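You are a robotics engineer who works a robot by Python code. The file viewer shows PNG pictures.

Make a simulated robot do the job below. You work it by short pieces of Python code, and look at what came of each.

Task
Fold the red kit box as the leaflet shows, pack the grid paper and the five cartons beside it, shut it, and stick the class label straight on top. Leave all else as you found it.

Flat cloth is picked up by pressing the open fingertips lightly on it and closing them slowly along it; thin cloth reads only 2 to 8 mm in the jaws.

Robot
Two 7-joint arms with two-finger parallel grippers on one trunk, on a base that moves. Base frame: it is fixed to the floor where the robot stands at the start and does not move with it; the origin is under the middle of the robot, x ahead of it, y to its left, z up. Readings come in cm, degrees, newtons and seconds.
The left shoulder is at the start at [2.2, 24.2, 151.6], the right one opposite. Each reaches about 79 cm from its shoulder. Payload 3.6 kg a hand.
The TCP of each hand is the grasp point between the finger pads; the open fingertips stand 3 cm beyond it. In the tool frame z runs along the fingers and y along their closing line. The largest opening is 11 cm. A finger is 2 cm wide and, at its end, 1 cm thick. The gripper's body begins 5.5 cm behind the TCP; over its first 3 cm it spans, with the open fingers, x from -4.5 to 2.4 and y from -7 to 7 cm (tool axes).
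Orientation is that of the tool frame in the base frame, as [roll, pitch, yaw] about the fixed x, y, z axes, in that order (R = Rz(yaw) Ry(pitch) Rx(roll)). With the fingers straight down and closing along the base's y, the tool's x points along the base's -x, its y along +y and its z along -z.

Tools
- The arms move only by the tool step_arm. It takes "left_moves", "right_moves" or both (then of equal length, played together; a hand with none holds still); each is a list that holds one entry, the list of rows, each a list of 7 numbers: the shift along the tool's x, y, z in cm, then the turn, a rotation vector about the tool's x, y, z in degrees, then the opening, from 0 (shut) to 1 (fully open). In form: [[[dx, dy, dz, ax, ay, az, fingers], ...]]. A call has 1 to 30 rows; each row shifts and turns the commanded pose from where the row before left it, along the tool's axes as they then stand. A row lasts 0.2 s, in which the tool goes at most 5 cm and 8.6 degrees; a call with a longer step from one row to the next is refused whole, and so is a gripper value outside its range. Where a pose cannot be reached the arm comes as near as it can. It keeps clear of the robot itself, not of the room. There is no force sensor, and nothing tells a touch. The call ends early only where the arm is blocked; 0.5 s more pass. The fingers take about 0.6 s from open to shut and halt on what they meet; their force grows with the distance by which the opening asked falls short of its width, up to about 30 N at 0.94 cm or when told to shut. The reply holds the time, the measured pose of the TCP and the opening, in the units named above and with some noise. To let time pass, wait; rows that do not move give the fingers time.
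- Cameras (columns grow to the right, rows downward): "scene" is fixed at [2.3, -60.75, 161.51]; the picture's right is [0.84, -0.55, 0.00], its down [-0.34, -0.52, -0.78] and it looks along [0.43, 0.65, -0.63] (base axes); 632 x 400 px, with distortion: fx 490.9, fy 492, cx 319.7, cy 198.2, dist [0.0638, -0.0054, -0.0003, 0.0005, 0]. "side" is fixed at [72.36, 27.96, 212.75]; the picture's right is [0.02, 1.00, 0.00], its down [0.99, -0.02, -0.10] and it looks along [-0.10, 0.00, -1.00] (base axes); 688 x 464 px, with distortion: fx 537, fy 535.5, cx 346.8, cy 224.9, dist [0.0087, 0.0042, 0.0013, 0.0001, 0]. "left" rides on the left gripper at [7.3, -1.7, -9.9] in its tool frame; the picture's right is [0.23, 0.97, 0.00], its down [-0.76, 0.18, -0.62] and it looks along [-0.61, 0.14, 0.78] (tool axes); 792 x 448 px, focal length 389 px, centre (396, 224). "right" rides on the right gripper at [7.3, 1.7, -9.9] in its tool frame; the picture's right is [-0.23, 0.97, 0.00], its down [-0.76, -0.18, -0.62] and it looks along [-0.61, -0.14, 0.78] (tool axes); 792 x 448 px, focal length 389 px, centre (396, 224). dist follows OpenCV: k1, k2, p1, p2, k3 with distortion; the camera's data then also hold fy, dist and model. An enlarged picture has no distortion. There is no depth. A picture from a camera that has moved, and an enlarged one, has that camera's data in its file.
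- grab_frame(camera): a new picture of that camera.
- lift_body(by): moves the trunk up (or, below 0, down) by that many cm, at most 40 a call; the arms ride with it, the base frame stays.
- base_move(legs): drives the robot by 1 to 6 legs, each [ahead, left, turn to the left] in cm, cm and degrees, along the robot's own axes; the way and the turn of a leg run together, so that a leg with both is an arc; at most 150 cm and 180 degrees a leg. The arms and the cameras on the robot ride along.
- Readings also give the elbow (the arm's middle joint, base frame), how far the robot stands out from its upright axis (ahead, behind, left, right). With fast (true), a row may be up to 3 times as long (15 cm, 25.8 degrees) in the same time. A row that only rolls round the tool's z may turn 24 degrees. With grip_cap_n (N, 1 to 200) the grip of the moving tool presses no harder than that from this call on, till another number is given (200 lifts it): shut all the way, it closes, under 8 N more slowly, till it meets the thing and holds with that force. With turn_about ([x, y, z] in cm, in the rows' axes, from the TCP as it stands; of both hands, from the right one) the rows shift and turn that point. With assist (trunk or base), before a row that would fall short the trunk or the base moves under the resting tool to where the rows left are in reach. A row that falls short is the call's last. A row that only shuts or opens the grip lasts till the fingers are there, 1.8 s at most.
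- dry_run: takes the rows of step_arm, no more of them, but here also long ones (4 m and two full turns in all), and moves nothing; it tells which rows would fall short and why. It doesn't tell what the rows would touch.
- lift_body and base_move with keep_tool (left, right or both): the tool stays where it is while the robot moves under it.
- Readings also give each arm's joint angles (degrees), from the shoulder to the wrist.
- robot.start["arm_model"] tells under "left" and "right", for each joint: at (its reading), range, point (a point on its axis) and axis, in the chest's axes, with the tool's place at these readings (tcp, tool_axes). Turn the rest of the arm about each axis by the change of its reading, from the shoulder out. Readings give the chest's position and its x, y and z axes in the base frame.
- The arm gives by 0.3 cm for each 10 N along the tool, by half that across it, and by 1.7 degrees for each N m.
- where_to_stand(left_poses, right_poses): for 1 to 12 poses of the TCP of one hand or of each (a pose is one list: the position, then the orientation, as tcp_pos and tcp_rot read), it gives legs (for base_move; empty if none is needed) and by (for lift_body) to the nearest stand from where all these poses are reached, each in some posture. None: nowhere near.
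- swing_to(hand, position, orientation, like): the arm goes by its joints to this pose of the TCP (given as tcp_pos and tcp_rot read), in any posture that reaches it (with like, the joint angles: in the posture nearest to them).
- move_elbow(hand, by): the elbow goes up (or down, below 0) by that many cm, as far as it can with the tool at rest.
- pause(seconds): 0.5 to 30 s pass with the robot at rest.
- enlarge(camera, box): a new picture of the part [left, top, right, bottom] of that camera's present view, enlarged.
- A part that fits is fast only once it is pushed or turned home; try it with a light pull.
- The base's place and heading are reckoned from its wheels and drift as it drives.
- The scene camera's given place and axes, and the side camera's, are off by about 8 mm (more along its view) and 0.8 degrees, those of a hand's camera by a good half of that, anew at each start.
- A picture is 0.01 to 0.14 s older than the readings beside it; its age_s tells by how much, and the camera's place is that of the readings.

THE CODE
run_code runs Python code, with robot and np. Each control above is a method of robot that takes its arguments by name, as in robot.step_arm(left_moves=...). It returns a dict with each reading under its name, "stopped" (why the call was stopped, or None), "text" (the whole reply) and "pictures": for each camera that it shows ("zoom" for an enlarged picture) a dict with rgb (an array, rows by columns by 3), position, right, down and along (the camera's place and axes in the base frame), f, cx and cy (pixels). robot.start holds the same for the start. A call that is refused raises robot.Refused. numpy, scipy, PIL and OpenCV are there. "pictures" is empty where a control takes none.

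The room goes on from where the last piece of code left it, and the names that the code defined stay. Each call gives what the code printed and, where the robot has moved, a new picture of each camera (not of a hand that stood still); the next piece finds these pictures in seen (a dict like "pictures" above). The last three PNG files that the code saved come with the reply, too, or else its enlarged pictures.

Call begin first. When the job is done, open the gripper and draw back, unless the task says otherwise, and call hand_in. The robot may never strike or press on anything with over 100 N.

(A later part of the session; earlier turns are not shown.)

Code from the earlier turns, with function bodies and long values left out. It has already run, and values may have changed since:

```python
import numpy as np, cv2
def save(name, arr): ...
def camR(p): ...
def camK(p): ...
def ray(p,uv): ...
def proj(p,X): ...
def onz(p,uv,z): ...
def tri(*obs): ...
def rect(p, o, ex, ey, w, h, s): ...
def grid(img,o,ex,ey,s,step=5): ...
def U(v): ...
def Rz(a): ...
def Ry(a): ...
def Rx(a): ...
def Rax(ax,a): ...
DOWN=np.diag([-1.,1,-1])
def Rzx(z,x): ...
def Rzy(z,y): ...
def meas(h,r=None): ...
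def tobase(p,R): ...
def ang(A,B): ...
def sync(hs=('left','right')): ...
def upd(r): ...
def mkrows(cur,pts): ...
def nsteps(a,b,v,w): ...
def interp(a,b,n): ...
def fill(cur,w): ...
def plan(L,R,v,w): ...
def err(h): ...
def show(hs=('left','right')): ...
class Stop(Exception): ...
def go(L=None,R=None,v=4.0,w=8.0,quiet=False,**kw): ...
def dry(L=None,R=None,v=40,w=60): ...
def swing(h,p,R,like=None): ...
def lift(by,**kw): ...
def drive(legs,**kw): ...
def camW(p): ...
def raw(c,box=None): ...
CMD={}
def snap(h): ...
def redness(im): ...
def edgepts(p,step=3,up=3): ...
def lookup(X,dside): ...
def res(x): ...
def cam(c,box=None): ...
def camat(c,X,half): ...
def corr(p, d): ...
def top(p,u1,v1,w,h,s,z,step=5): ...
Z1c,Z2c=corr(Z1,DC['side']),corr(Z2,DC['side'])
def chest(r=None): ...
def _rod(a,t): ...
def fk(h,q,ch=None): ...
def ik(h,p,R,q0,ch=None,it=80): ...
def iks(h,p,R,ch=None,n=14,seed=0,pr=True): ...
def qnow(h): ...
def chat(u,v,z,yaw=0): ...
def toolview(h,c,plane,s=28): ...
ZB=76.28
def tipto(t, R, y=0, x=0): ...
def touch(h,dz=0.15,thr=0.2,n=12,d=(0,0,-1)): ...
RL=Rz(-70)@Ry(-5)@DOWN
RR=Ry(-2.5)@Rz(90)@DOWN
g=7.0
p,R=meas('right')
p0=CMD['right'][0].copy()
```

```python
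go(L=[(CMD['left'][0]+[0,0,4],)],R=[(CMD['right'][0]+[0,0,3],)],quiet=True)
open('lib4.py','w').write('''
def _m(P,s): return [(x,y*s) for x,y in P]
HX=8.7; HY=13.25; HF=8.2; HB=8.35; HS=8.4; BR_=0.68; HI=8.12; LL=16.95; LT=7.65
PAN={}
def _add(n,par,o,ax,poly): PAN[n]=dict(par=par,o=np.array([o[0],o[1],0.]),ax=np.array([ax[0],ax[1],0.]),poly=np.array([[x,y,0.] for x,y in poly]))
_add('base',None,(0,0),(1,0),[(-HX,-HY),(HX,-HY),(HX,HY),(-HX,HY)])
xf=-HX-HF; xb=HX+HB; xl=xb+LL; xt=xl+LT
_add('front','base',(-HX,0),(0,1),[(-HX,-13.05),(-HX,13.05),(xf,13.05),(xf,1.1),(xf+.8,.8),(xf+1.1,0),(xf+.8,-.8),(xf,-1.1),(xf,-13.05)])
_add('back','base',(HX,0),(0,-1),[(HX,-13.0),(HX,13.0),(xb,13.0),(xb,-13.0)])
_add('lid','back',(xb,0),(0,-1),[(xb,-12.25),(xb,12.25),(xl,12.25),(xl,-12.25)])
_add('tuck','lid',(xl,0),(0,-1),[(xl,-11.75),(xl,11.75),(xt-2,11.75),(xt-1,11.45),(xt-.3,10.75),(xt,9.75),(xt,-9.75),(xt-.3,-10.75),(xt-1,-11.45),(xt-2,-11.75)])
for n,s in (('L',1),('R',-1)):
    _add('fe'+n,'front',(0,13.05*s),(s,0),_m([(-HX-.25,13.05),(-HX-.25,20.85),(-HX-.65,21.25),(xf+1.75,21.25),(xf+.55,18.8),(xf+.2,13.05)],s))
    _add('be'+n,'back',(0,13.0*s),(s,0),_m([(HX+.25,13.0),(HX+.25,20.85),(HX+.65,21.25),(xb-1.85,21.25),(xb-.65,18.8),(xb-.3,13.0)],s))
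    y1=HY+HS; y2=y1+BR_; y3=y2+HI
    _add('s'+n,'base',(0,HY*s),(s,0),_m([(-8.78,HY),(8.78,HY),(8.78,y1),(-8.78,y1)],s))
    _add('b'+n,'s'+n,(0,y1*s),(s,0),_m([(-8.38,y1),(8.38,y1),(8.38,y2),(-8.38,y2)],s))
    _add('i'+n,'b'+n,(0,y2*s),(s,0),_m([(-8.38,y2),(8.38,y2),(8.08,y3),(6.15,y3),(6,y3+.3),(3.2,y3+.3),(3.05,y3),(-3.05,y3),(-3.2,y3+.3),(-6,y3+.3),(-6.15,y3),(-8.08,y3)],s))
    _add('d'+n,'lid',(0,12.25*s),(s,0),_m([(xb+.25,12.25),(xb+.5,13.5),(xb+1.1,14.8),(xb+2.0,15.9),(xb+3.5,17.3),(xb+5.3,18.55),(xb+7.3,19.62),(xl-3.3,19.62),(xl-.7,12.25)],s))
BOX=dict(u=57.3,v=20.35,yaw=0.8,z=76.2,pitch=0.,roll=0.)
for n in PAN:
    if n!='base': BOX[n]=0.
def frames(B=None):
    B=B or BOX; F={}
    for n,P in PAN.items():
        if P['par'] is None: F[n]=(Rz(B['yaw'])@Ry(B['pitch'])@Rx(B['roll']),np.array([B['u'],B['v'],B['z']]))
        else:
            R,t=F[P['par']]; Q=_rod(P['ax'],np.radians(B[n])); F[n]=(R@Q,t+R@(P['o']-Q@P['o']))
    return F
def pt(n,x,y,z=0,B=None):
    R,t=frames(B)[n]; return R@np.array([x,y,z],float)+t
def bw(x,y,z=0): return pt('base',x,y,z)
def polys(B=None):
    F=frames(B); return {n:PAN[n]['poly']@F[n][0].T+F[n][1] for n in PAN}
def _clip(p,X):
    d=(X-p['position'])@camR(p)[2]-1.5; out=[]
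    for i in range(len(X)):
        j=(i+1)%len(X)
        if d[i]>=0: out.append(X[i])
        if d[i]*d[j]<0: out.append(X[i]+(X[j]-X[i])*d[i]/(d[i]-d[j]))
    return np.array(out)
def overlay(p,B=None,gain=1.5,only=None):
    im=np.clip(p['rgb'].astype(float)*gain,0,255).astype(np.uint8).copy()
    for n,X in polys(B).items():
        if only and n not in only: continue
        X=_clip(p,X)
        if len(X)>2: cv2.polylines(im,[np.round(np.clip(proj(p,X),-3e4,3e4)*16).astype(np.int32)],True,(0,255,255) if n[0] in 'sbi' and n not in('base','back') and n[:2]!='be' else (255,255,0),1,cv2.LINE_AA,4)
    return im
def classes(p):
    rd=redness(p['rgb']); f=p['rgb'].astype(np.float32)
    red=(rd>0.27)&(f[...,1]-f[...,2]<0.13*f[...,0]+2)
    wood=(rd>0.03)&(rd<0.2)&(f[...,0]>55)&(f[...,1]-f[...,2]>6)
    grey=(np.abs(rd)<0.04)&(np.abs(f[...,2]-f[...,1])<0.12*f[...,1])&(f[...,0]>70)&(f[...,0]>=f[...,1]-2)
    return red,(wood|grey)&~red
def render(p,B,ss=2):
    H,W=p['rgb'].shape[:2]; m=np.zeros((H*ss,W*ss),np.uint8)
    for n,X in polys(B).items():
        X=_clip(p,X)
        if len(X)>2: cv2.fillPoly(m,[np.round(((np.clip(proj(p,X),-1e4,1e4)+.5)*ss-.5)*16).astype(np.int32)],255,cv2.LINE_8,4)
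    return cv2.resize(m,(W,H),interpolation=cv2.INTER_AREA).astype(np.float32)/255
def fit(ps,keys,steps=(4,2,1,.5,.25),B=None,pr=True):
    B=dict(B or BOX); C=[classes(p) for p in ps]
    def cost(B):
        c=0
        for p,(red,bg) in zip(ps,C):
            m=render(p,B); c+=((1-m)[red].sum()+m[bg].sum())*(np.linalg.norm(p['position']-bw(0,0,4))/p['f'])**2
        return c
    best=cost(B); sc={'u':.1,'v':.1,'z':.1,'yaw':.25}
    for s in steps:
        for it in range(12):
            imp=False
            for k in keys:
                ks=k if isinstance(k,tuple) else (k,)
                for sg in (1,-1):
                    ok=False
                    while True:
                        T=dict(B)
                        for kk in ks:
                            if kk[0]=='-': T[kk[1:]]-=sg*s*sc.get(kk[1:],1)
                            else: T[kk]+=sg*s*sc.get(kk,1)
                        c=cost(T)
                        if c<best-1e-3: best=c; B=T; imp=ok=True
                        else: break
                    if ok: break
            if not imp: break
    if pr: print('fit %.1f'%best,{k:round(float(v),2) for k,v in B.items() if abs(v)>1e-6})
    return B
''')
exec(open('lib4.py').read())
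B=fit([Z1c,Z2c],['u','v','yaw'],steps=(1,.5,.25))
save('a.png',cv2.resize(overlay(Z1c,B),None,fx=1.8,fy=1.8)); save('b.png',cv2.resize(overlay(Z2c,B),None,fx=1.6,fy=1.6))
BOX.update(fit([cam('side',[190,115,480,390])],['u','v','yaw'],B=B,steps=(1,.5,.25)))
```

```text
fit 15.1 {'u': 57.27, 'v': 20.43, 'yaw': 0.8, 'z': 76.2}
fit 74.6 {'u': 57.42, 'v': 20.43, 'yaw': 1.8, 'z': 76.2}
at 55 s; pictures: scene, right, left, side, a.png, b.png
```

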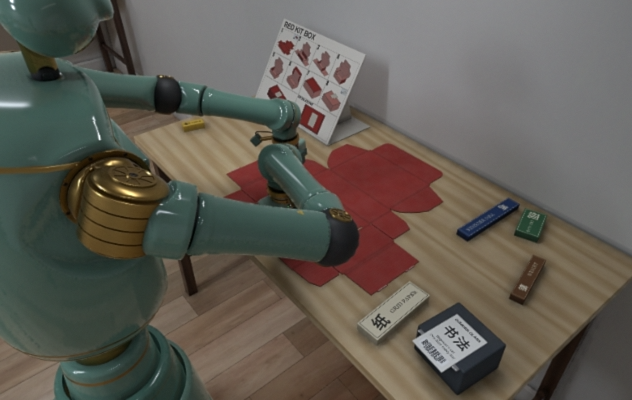

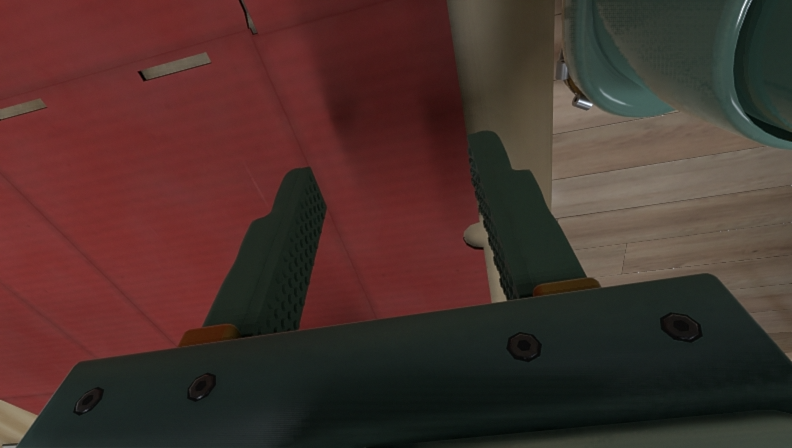

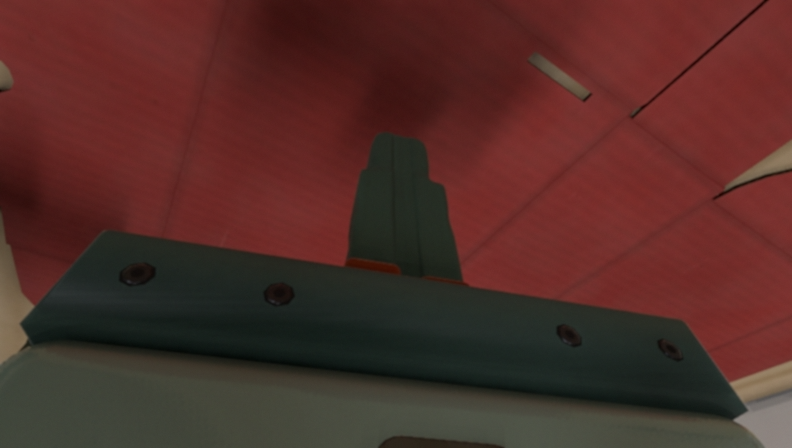

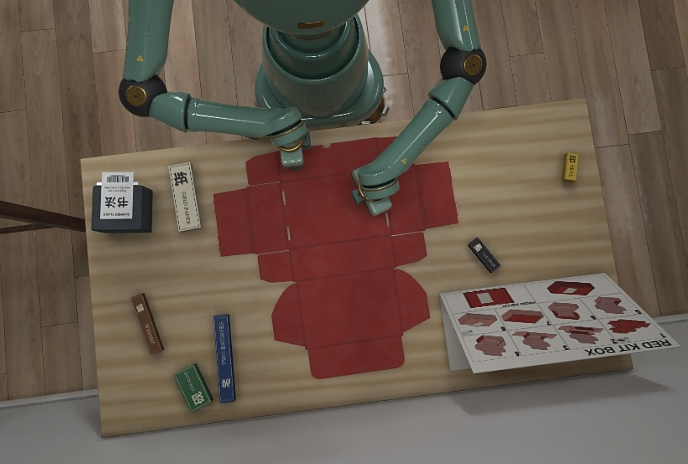

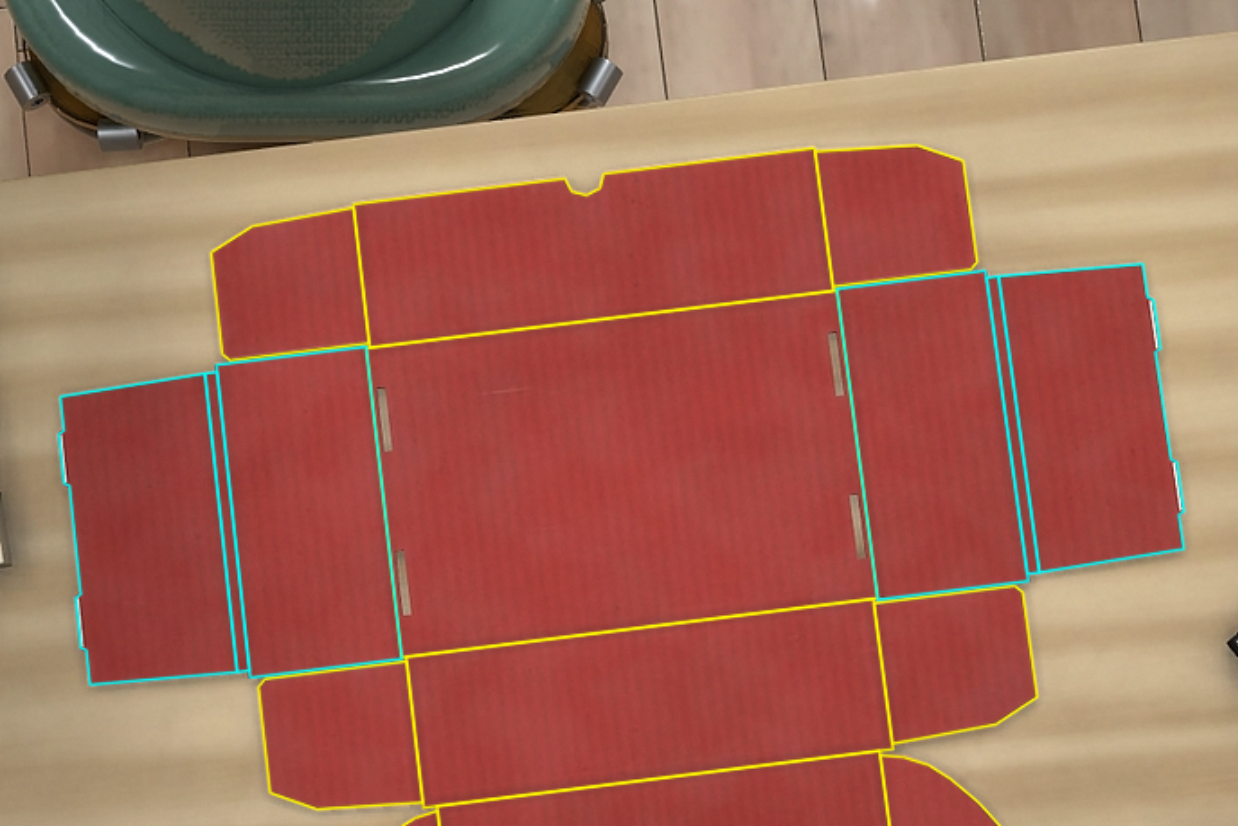

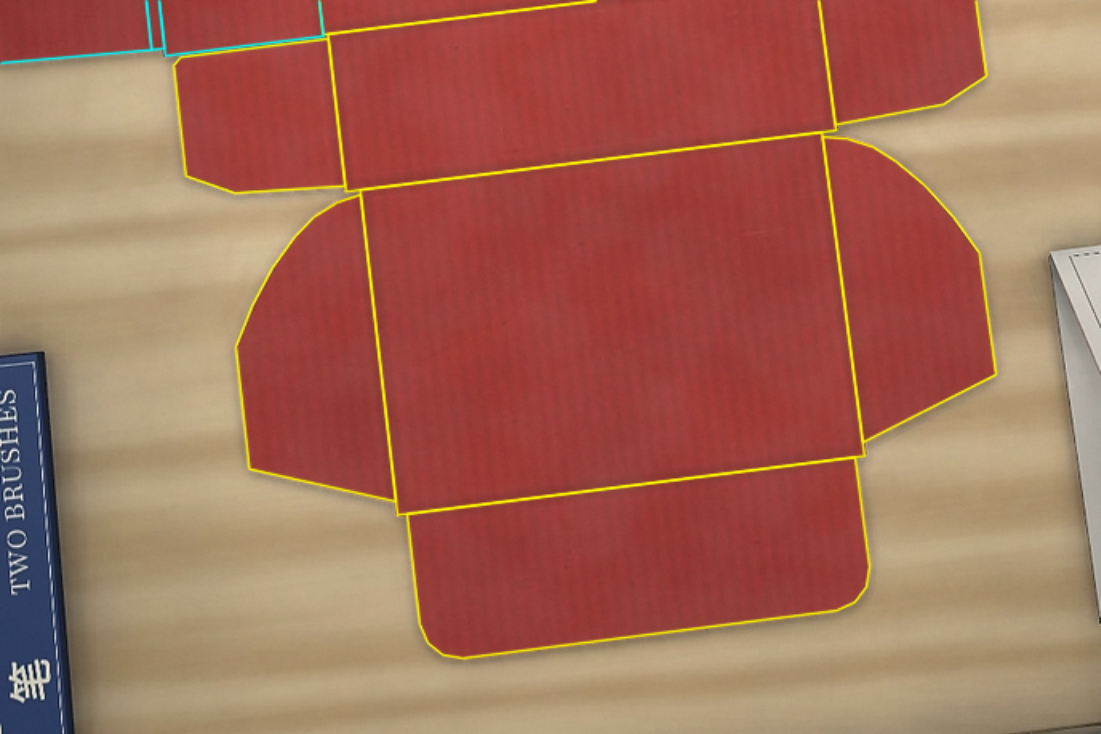

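```python
RL=Rz(-30)@DOWN; RR=Rz(30)@DOWN
a=bw(-4,17.5); b=bw(-4,-17.5); a[2]=b[2]=ZB
go(L=[(tipto(a+[0,0,3],RL),RL,0)],R=[(tipto(b+[0,0,3],RR),RR,0)],grip_cap_n=200,quiet=True)
go(L=[(tipto(a+[0,0,.5],RL),)],R=[(tipto(b+[0,0,.5],RR),)],quiet=True)
go(L=[(tipto(a-[0,0,.3],RL),)],R=[(tipto(b-[0,0,.3],RR),)],v=0.3)
a2=np.array([48-4,20+17.5,ZB-.3]); b2=np.array([48-4,20-17.5,ZB-.3])
go(L=[(tipto(a2,RL),Rz(-1.8)@RL)],R=[(tipto(b2,RR),Rz(-1.8)@RR)],v=0.8)
go(L=[(tipto(a2+[0,0,4],RL),)],R=[(tipto(b2+[0,0,4],RR),)],v=1.5)
BOX.update(u=48,v=20,yaw=0)
pz=cam('side',[180,85,490,355])
BOX.update(fit([pz],['u','v','yaw'],steps=(4,1,.5,.25)))
save('a.png',overlay(pz))
```

```text
L p [52.91 37.77 79.38] tip [52.92 37.76 76.38] z [ 0. -0. -1.] err [ 0.04 -0.02  0.4 ] 0.3 gap 0.0 q [ 68  29 -80  76  94 -93  45]
R p [54.18  2.83 79.35] tip [54.2   2.82 76.35] z [ 0.01 -0.   -1.  ] err [0.2  0.02 0.37] 0.5 gap 0.0 q [ 70  26 -84  72  95 -91  45]
L p [44.4  37.45 79.26] tip [44.41 37.44 76.26] z [ 0. -0. -1.] err [ 0.4  -0.05  0.28] 0.4 gap 0.0 q [ 64  39 -84  99  90 -95  58]
R p [44.27  2.38 79.35] tip [44.32  2.38 76.35] z [ 0.02 -0.   -1.  ] err [ 0.27 -0.12  0.37] 1.0 gap 0.0 q [ 66  38 -88 100  89 -92  64]
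L p [44.18 37.61 82.84] tip [44.17 37.59 79.84] z [-0. -0. -1.] err [ 0.18  0.11 -0.14] 0.4 gap 0.0 q [ 68  41 -84 104  95 -99  62]
R p [44.02  2.59 82.73] tip [44.05  2.59 79.73] z [ 0.01  0.   -1.  ] err [ 0.02  0.09 -0.25] 0.7 gap 0.0 q [ 72  40 -89 105  95 -96  68]
fit 76.0 {'u': 49.47, 'v': 19.9, 'yaw': -0.44, 'z': 76.2}
at 63 s; pictures: scene, right, left, side, a.png
```

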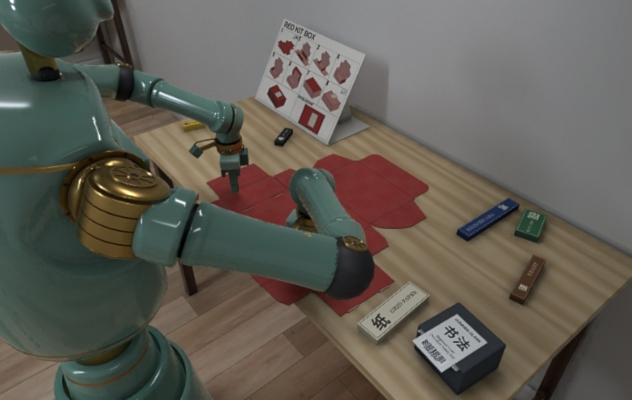

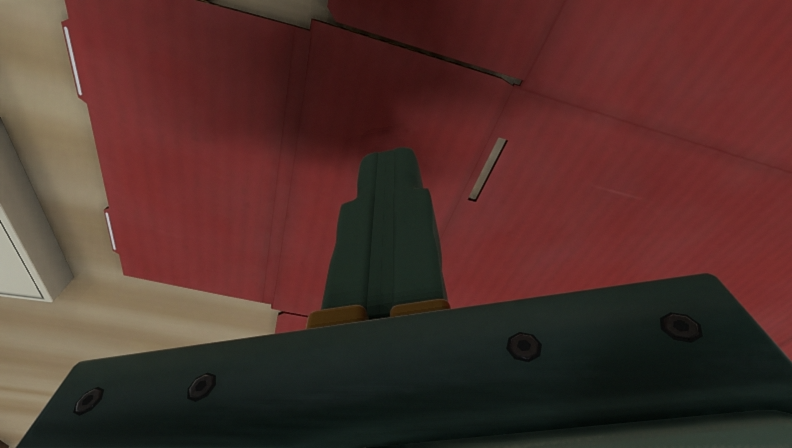

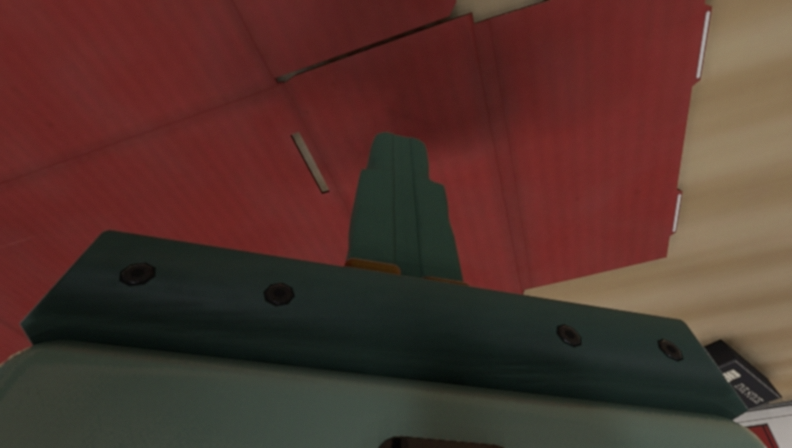

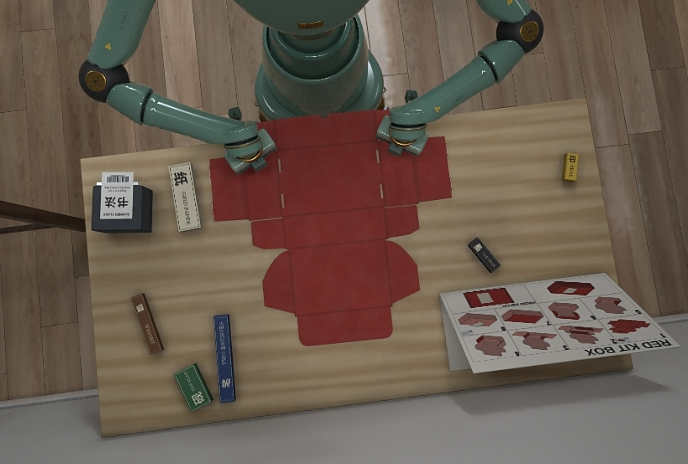

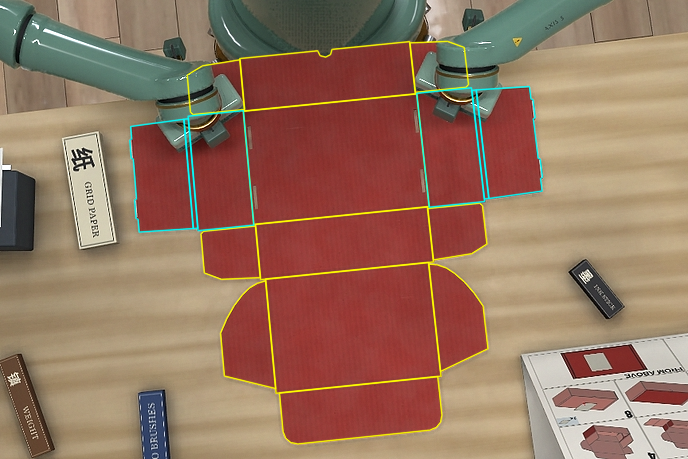

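```python
def boxR(): return Rz(BOX['yaw'])
RL=boxR()@Rax([1,0,0],-0)@Rz(-180)@Ry(6)@DOWN
tL=bw(6,0,0.08)
print(RL[:,2]); iks('left',tipto(tL,RL),RL,n=4)
RR=boxR()@Ry(-8)@Rz(90)@DOWN; g=6.0
tR=bw(-HX-HF-0.5,-2.6,-0.5)
iks('right',tipto(tR,RR,y=g/2),RR,n=4)
dry(L=[([48,30,86],Rz(-100)@DOWN),(tipto(tL+[0,0,3],RL),RL),(tipto(tL,RL),RL)],R=[([38,8,84],RR),(tipto(tR+[0,0,3],RR,y=g/2),RR),(tipto(tR,RR,y=g/2),RR)])
```

```text
[ 0.1  -0.   -0.99]
  margin 24 [ 69   1 -81  54  84 -91 -99] elbow [ 34.51  41.07 104.59] wrist [53.16 19.87 98.16]
  margin 18 [  71    1  -85   54 -146   89   29] elbow [ 34.88  41.15 105.3 ] wrist [53.17 19.87 98.16]
  margin 10 [ 49 -13 -32  54 153 110  -3] elbow [28.65 35.27 98.25] wrist [53.17 19.87 98.16]
  margin 3 [  46  -20  -16   54   28 -110 -121] elbow [26.89 32.03 98.02] wrist [53.17 19.88 98.16]
  margin 35 [  67   17 -100  109   79 -102   40] elbow [ 33.15 -11.06 102.84] wrist [31.96 17.43 97.9 ]
  margin 14 [   8   -9  -37  109   39 -137   -5] elbow [ 9.45  1.72 88.72] wrist [31.96 17.43 97.9 ]
  margin 11 [  6 -12 -34 109 113 135  68] elbow [ 8.25  3.39 89.06] wrist [31.96 17.44 97.91]
  margin 2 [  95    4 -130  109 -136   67 -170] elbow [ 38.34  -4.52 115.64] wrist [31.96 17.45 97.9 ]
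every row is in reach
at 63 s; pictures: scene, side
```

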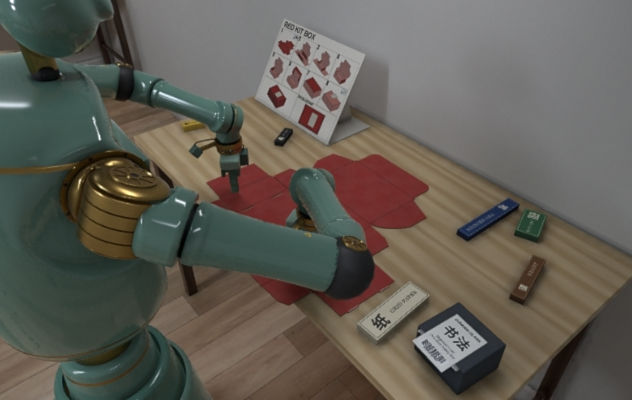

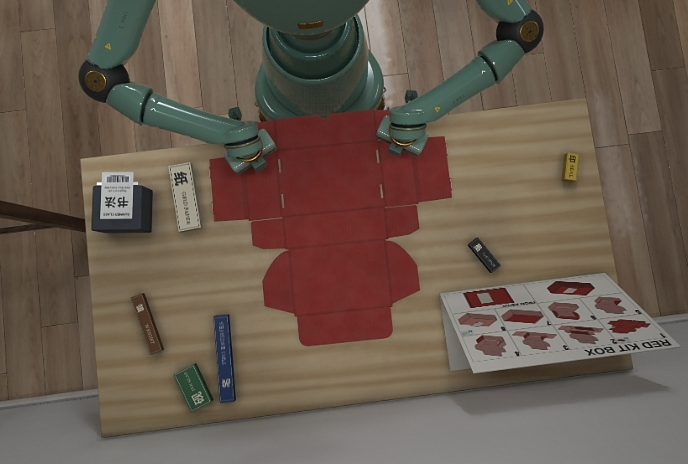

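```python
go(L=[([48,30,86],Rz(-100)@DOWN,.7),(tipto(tL+[0,0,3],RL),RL),(tipto(tL+[0,0,.6],RL),RL)],R=[([38,8,84],RR,g/11),(tipto(tR+[0,0,3],RR,y=g/2),RR),(tipto(tR,RR,y=g/2),RR)])
touch('left',0.2,0.35)
go(R=[(None,None,(g-2.0)/11),None,None,None],grip_cap_n=5)
def arcF(phi,r=HF,ins=0.0,dz=0): 
    a=np.radians(phi); return bw(-HX-r*np.cos(a)+ins,-2.6,r*np.sin(a)+dz)
g=4.0
go(R=[(tipto(arcF(f,ins=0.5,dz=-0.5),RR,y=g/2),) for f in (4,8,12,16,20)],v=0.5)
save('a.png',overlay(cam('right'))); save('b.png',overlay(cam('left')))
```

```text
L p [55.3  19.76 80.04] tip [55.62 19.74 77.06] z [ 0.1  -0.01 -0.99] err [ 0.14 -0.1   0.18] 0.4 gap 7.7 q [ 69   1 -79  56  83 -93 -98]
R p [34.81 17.29 78.96] tip [35.25 17.28 75.99] z [ 0.15 -0.   -0.99] err [ 0.2  -0.12 -0.13] 0.5 gap 6.02 q [  66   17  -99  109   78 -103   40]
left touch at [55.22 19.83 79.29] e 0.43 k 4
R p [34.58 17.2  78.92] tip [35.01 17.18 75.95] z [ 0.14 -0.01 -0.99] err [-0.03 -0.22 -0.17] 0.4 gap 4.72 q [  66   17  -99  109   78 -103   40]
R p [34.84 17.23 81.41] tip [35.23 17.23 78.44] z [ 0.13 -0.   -0.99] err [-0.28 -0.18 -0.34] 0.4 gap 4.18 q [  69   18  -98  112   83 -105   41]
at 79 s; pictures: scene, right, left, side, a.png, b.png
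```

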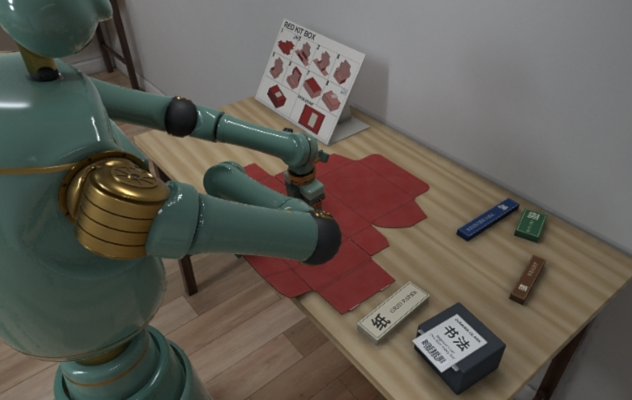

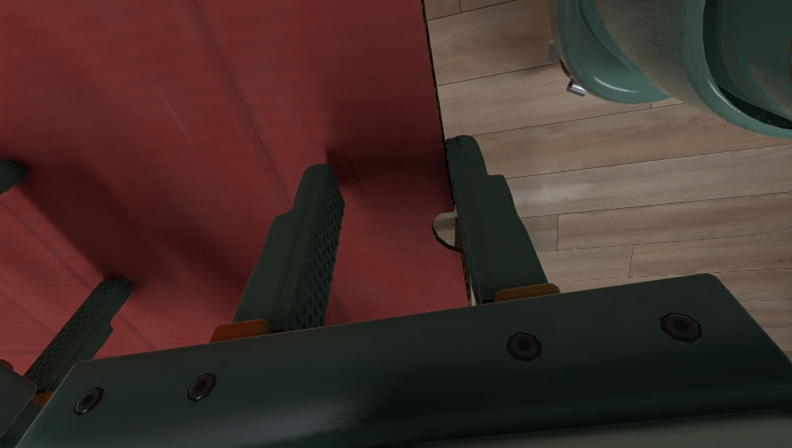

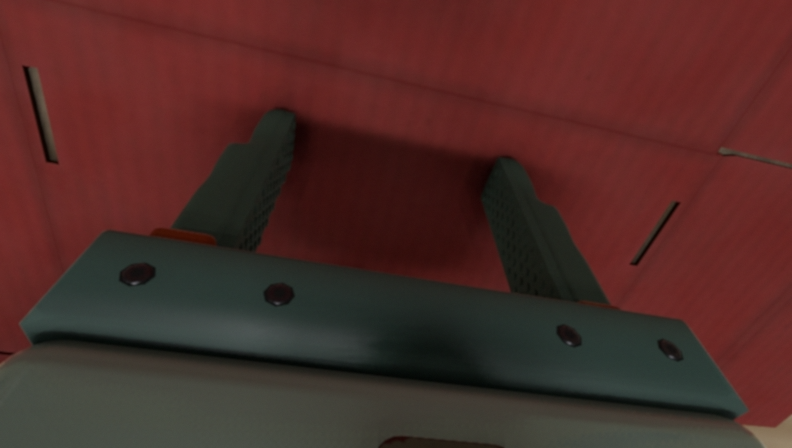

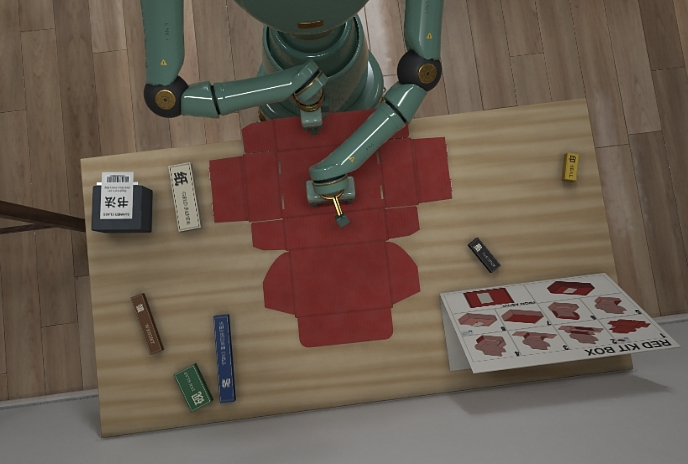

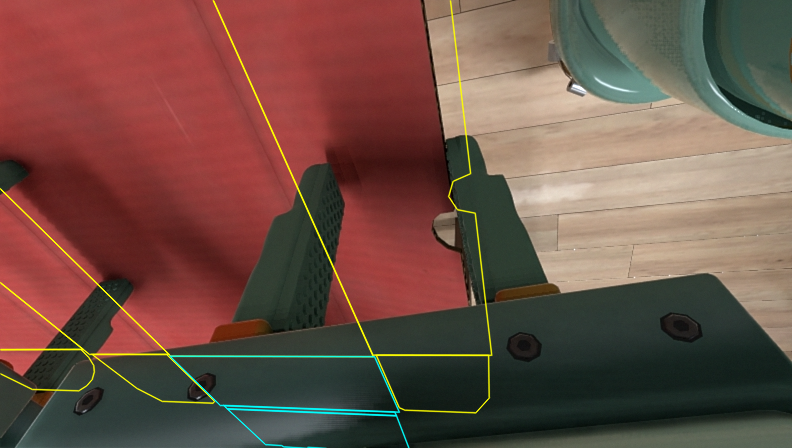

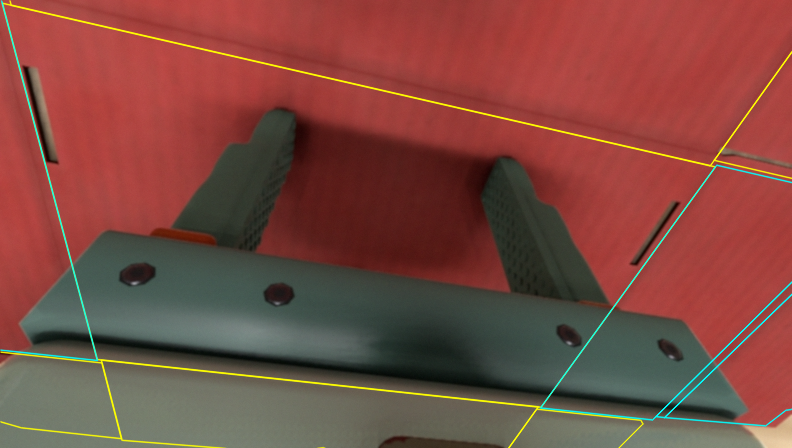

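```python
BOX['front']=20
BOX.update(fit([cam('side',[180,85,490,355])],['u','v','yaw'],steps=(2,1,.5)))
W=[(tipto(arcF(f,ins=0.4,dz=-0.5),RR,y=g/2),) for f in (26,32,38,44)]
W+=[(tipto(arcF(f,r=r_,ins=i_,dz=0),RR,y=g/2),) for f,r_,i_ in ((52,7.5,0.2),(60,7.2,0),(70,7,0),(80,7,0),(90,7,0))]
go(R=W,v=0.7)
pr=cam('right'); save('a.png',overlay(pr,dict(BOX,front=90)))
go(R=[(tipto(arcF(f,r=7,ins=-.5),RR,y=g/2),None,(g+0.5)/11) for f in (85,78,70,62)],v=0.7)
pr=cam('right'); ps=cam('side',[230,85,430,220]); 
B=fit([pr,ps],['front'],B=dict(BOX,front=65)); save('b.png',overlay(pr,B)); save('c.png',overlay(ps,B))
```

```text
fit 81.4 {'u': 49.82, 'v': 19.95, 'yaw': -0.44, 'z': 76.2, 'front': 20.0}
R p [42.62 17.4  86.12] tip [43.04 17.4  83.15] z [ 0.14  0.   -0.99] err [-0.04 -0.   -0.33] 0.3 gap 4.09 q [  75   17  -91  103   92 -105   30]
R p [39.02 17.28 85.35] tip [39.46 17.26 82.38] z [ 0.15 -0.01 -0.99] err [ 0.14 -0.15 -0.28] 0.5 gap 4.47 q [  74   18  -94  109   90 -106   38]
fit 38.0 {'u': 49.82, 'v': 19.95, 'yaw': -0.44, 'z': 76.2, 'front': 61.25}
at 85 s; pictures: scene, right, side, a.png, b.png, c.png
```

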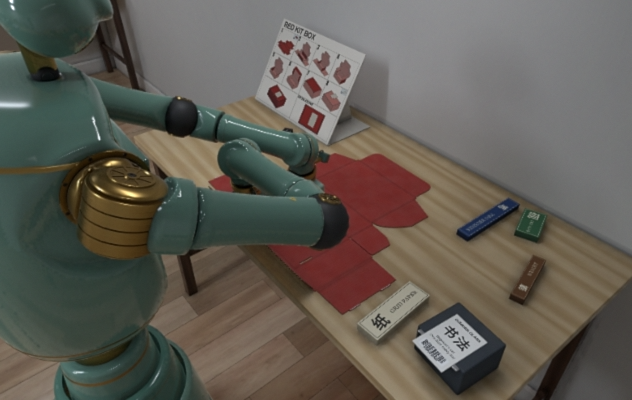

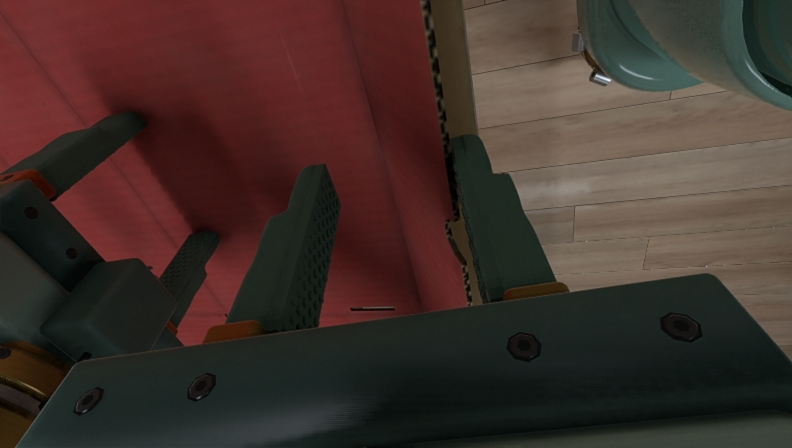

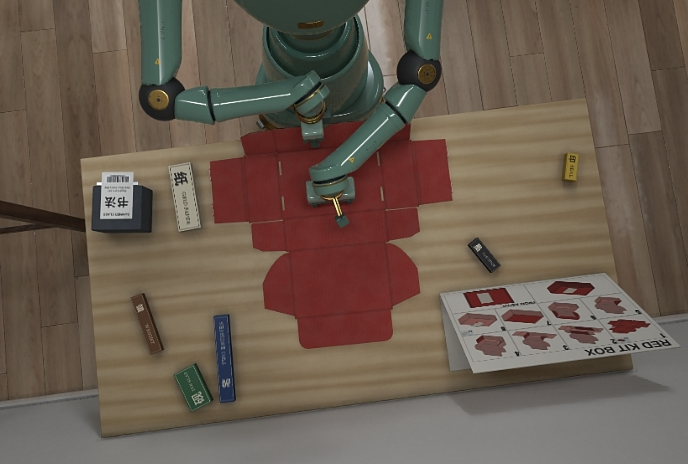

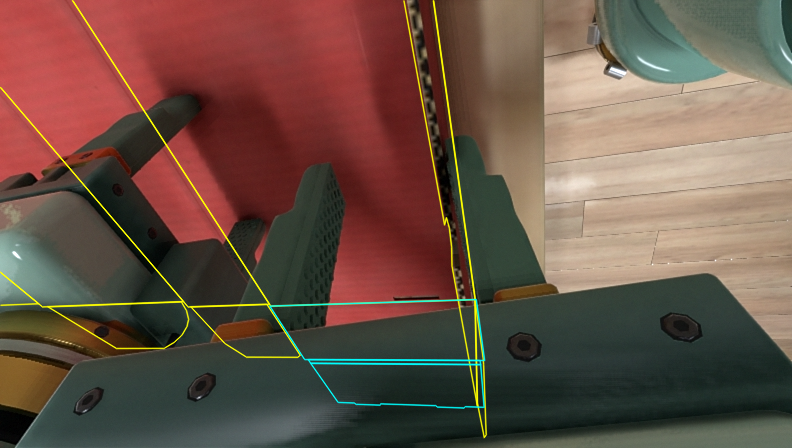

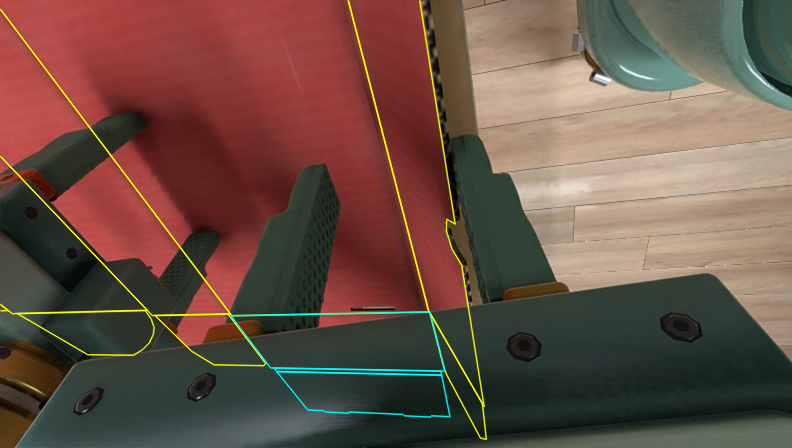

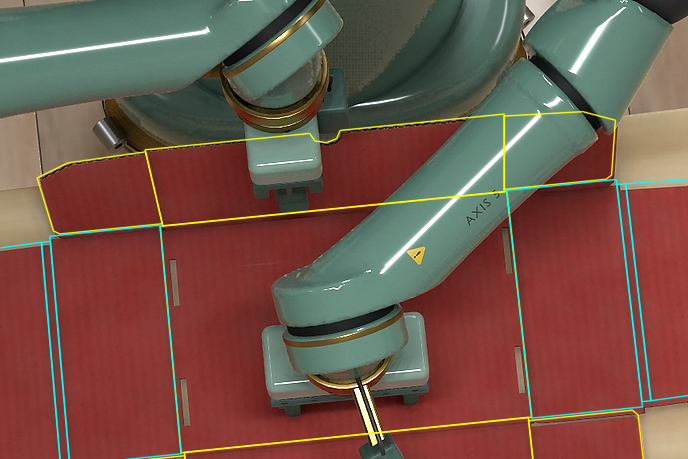

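```python
go(R=[(tipto(arcF(f,r=7,ins=-.9),RR,y=g/2),None,(g+3)/11) for f in (62,56)],v=0.7)
pr=cam('right'); ps=cam('side',[230,85,430,220]); 
B=fit([pr,ps],['front'],B=dict(BOX,front=55)); save('b.png',overlay(pr,B))
upd(robot.pause(seconds=4))
pr=cam('right'); ps=cam('side',[230,85,430,220]); 
B=fit([pr,ps],['front'],B=B); save('c.png',overlay(pr,B))
```

```text
R p [37.95 17.31 85.03] tip [38.39 17.29 82.06] z [ 0.15 -0.01 -0.99] err [ 0.1  -0.13 -0.22] 0.5 gap 6.99 q [  74   18  -95  111   90 -107   40]
fit 37.6 {'u': 49.82, 'v': 19.95, 'yaw': -0.44, 'z': 76.2, 'front': 55.5}
fit 37.5 {'u': 49.82, 'v': 19.95, 'yaw': -0.44, 'z': 76.2, 'front': 55.5}
at 90 s; pictures: scene, right, side, b.png, c.png
```

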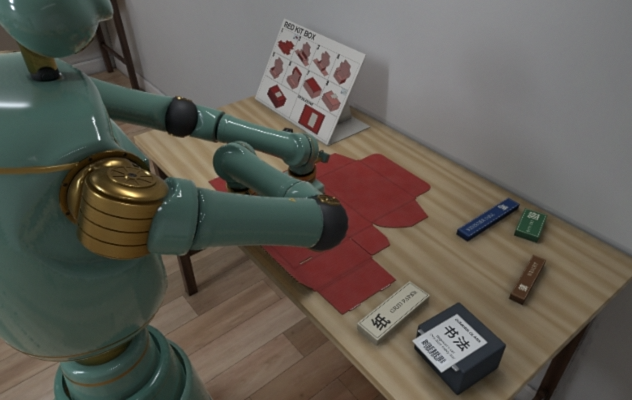

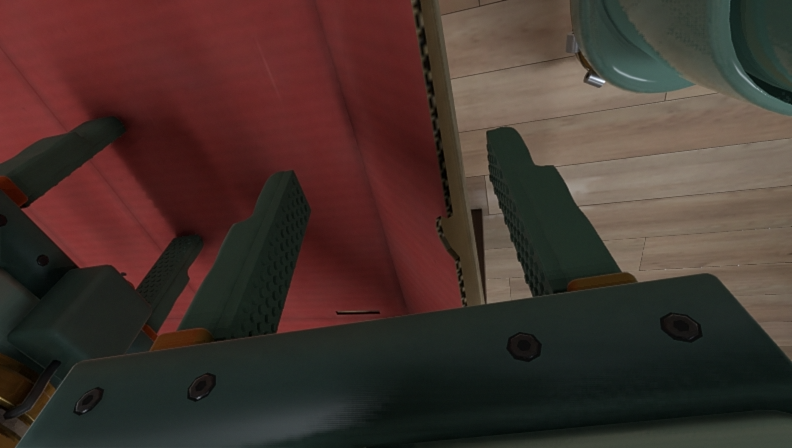

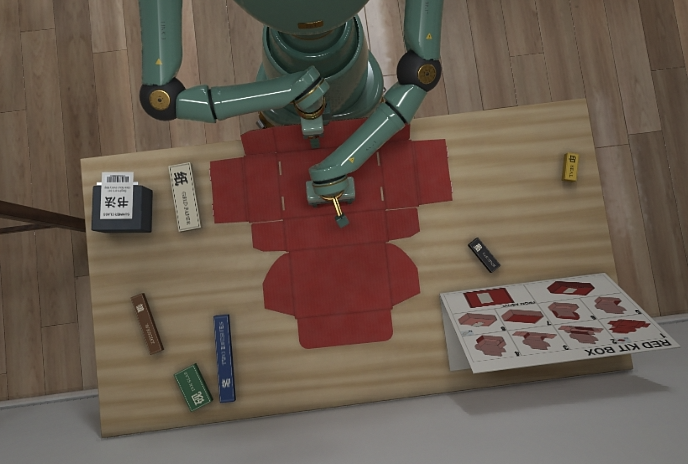

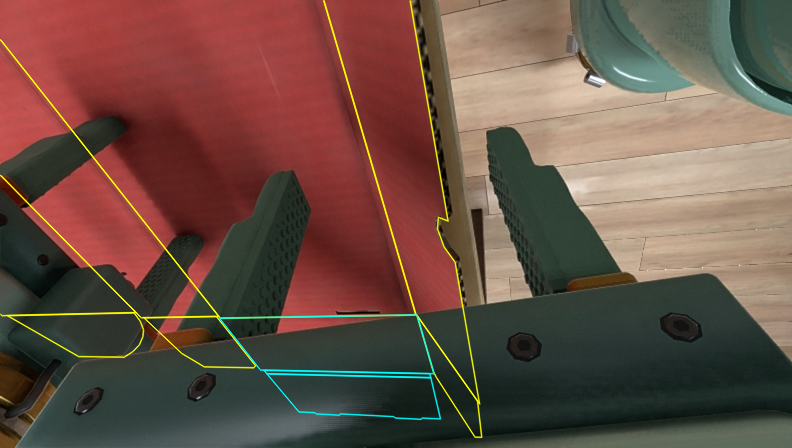

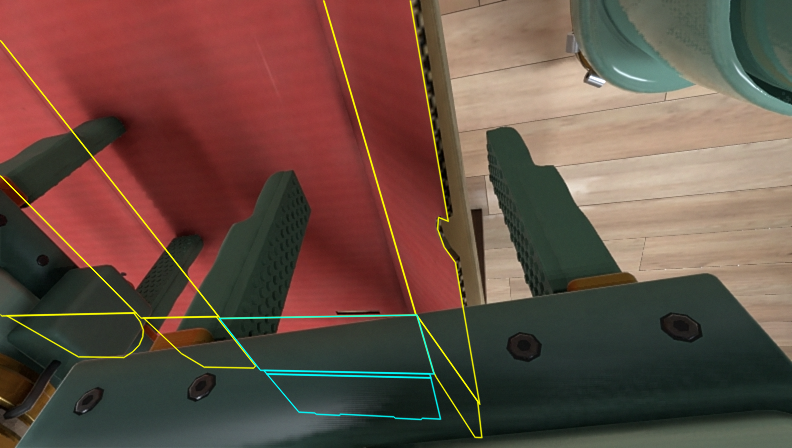

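```python
g=3.0; RR2=boxR()@Ry(-22)@Rz(90)@DOWN
def foldF(phis,R,r=6.8): return [(tipto(arcF(f,r=r,ins=0),R,y=g/2),R,g/11) for f in phis]
go(R=foldF((60,70,80),RR)+foldF((90,100,110,118,124),RR2),v=0.8,w=4)
pr=cam('right'); ps=cam('side',[230,85,430,220]); 
B=fit([pr,ps,cam('scene')],['front'],B=dict(BOX,front=122)); save('a.png',overlay(pr,B))
go(R=foldF((115,105,95,85,75,70),RR2),v=0.8,w=4)
pr=cam('right'); ps=cam('side',[230,85,430,220]); 
B=fit([pr,ps,cam('scene')],['front'],B=dict(BOX,front=85)); save('b.png',overlay(pr,B));save('c.png',overlay(ps,B))
```

```text
R p [45.07 17.34 84.92] tip [46.21 17.32 82.15] z [ 0.38 -0.01 -0.92] err [-0.1  -0.05 -0.26] 0.4 gap 3.0 q [  74   17  -95  104   74 -102   34]
fit 124.7 {'u': 49.82, 'v': 19.95, 'yaw': -0.44, 'z': 76.2, 'front': 122.0}
R p [39.12 17.44 85.56] tip [40.27 17.44 82.79] z [ 0.38 -0.   -0.92] err [ 0.07  0.01 -0.37] 0.6 gap 2.97 q [  74   17  -99  116   76 -111   48]
fit 106.3 {'u': 49.82, 'v': 19.95, 'yaw': -0.44, 'z': 76.2, 'front': 83.75}
at 96 s; pictures: scene, right, side, a.png, b.png, c.png
```

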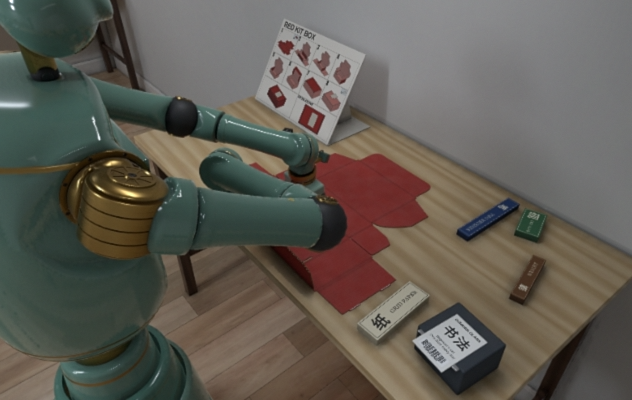

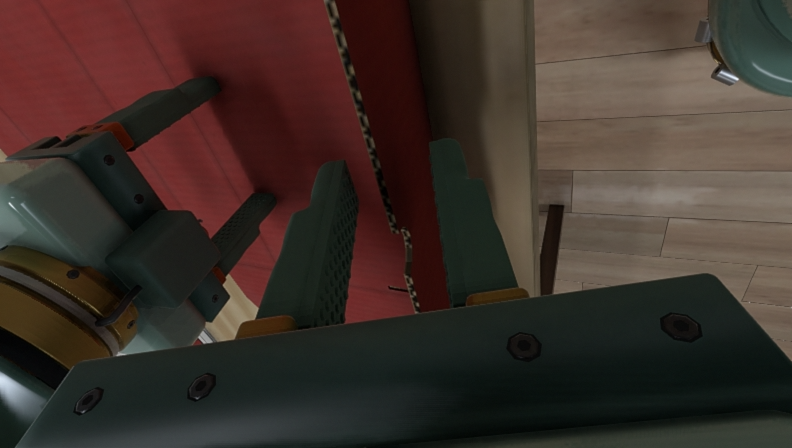

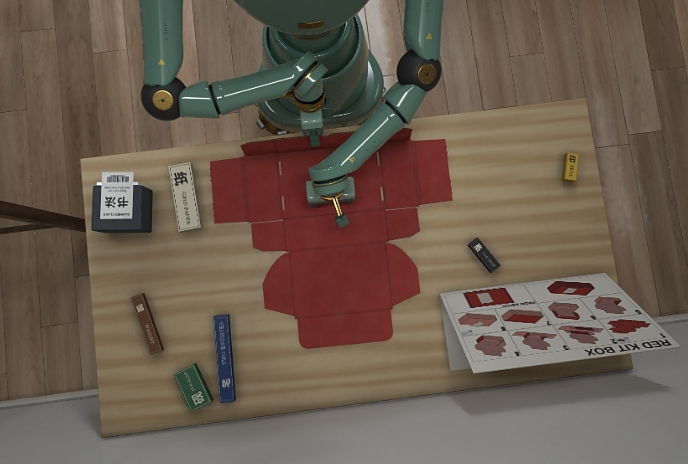

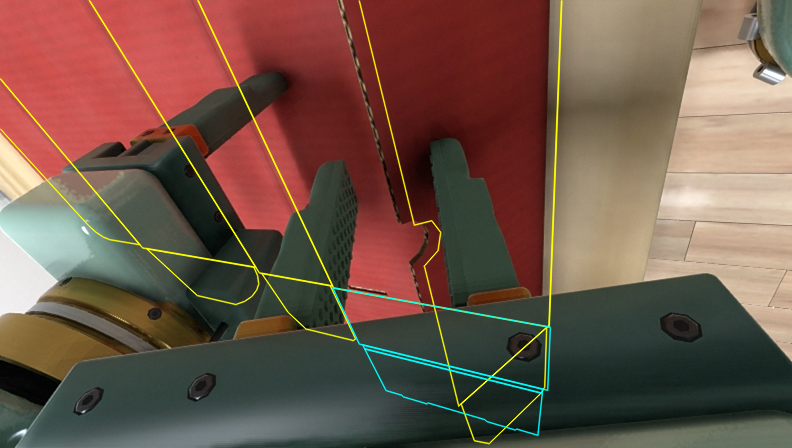

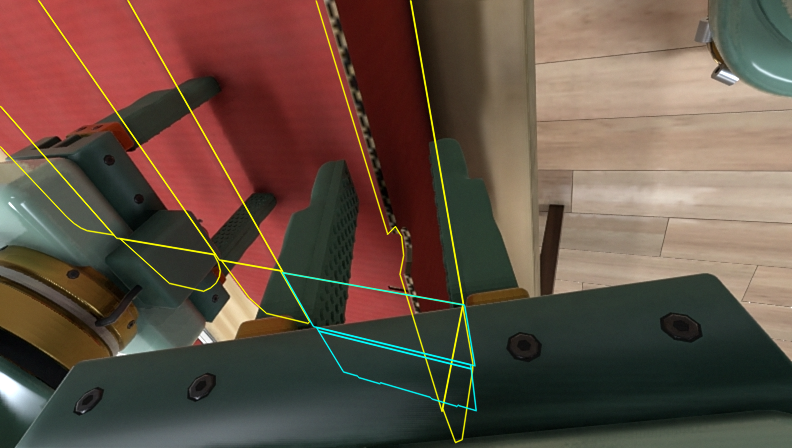

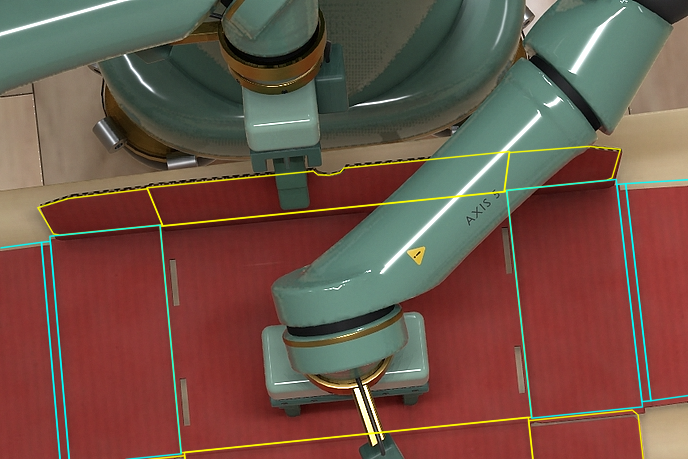

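```python
go(R=foldF((80,90,100,110,118,124,130),RR2),v=1.0,w=4)
go(R=foldF((120,105,95,85,76),RR2),v=1.0,w=4)
pr=cam('right'); ps=cam('side',[230,85,430,220]); 
B=fit([ps],['front'],B=dict(BOX,front=85)); save('b.png',overlay(pr,B));save('c.png',overlay(ps,B))
BOX.update(B)
go(R=[(CMD['right'][0]+[-1,0,5],)])
```

```text
R p [45.79 17.37 84.8 ] tip [46.93 17.36 82.02] z [ 0.38 -0.   -0.93] err [ 0.04 -0.02  0.05] 0.3 gap 2.99 q [  74   17  -95  103   74 -101   32]
R p [39.85 17.35 85.73] tip [41.01 17.33 82.96] z [ 0.39 -0.   -0.92] err [ 0.13 -0.08 -0.41] 0.7 gap 3.0 q [  74   17  -98  115   76 -111   47]
fit 32.4 {'u': 49.82, 'v': 19.95, 'yaw': -0.44, 'z': 76.2, 'front': 90.5}
R p [38.82 17.34 90.85] tip [39.98 17.33 88.08] z [ 0.39 -0.   -0.92] err [ 0.09 -0.09 -0.29] 0.7 gap 3.0 q [  80   18  -96  121   87 -118   54]
at 102 s; pictures: scene, right, side, b.png, c.png
```

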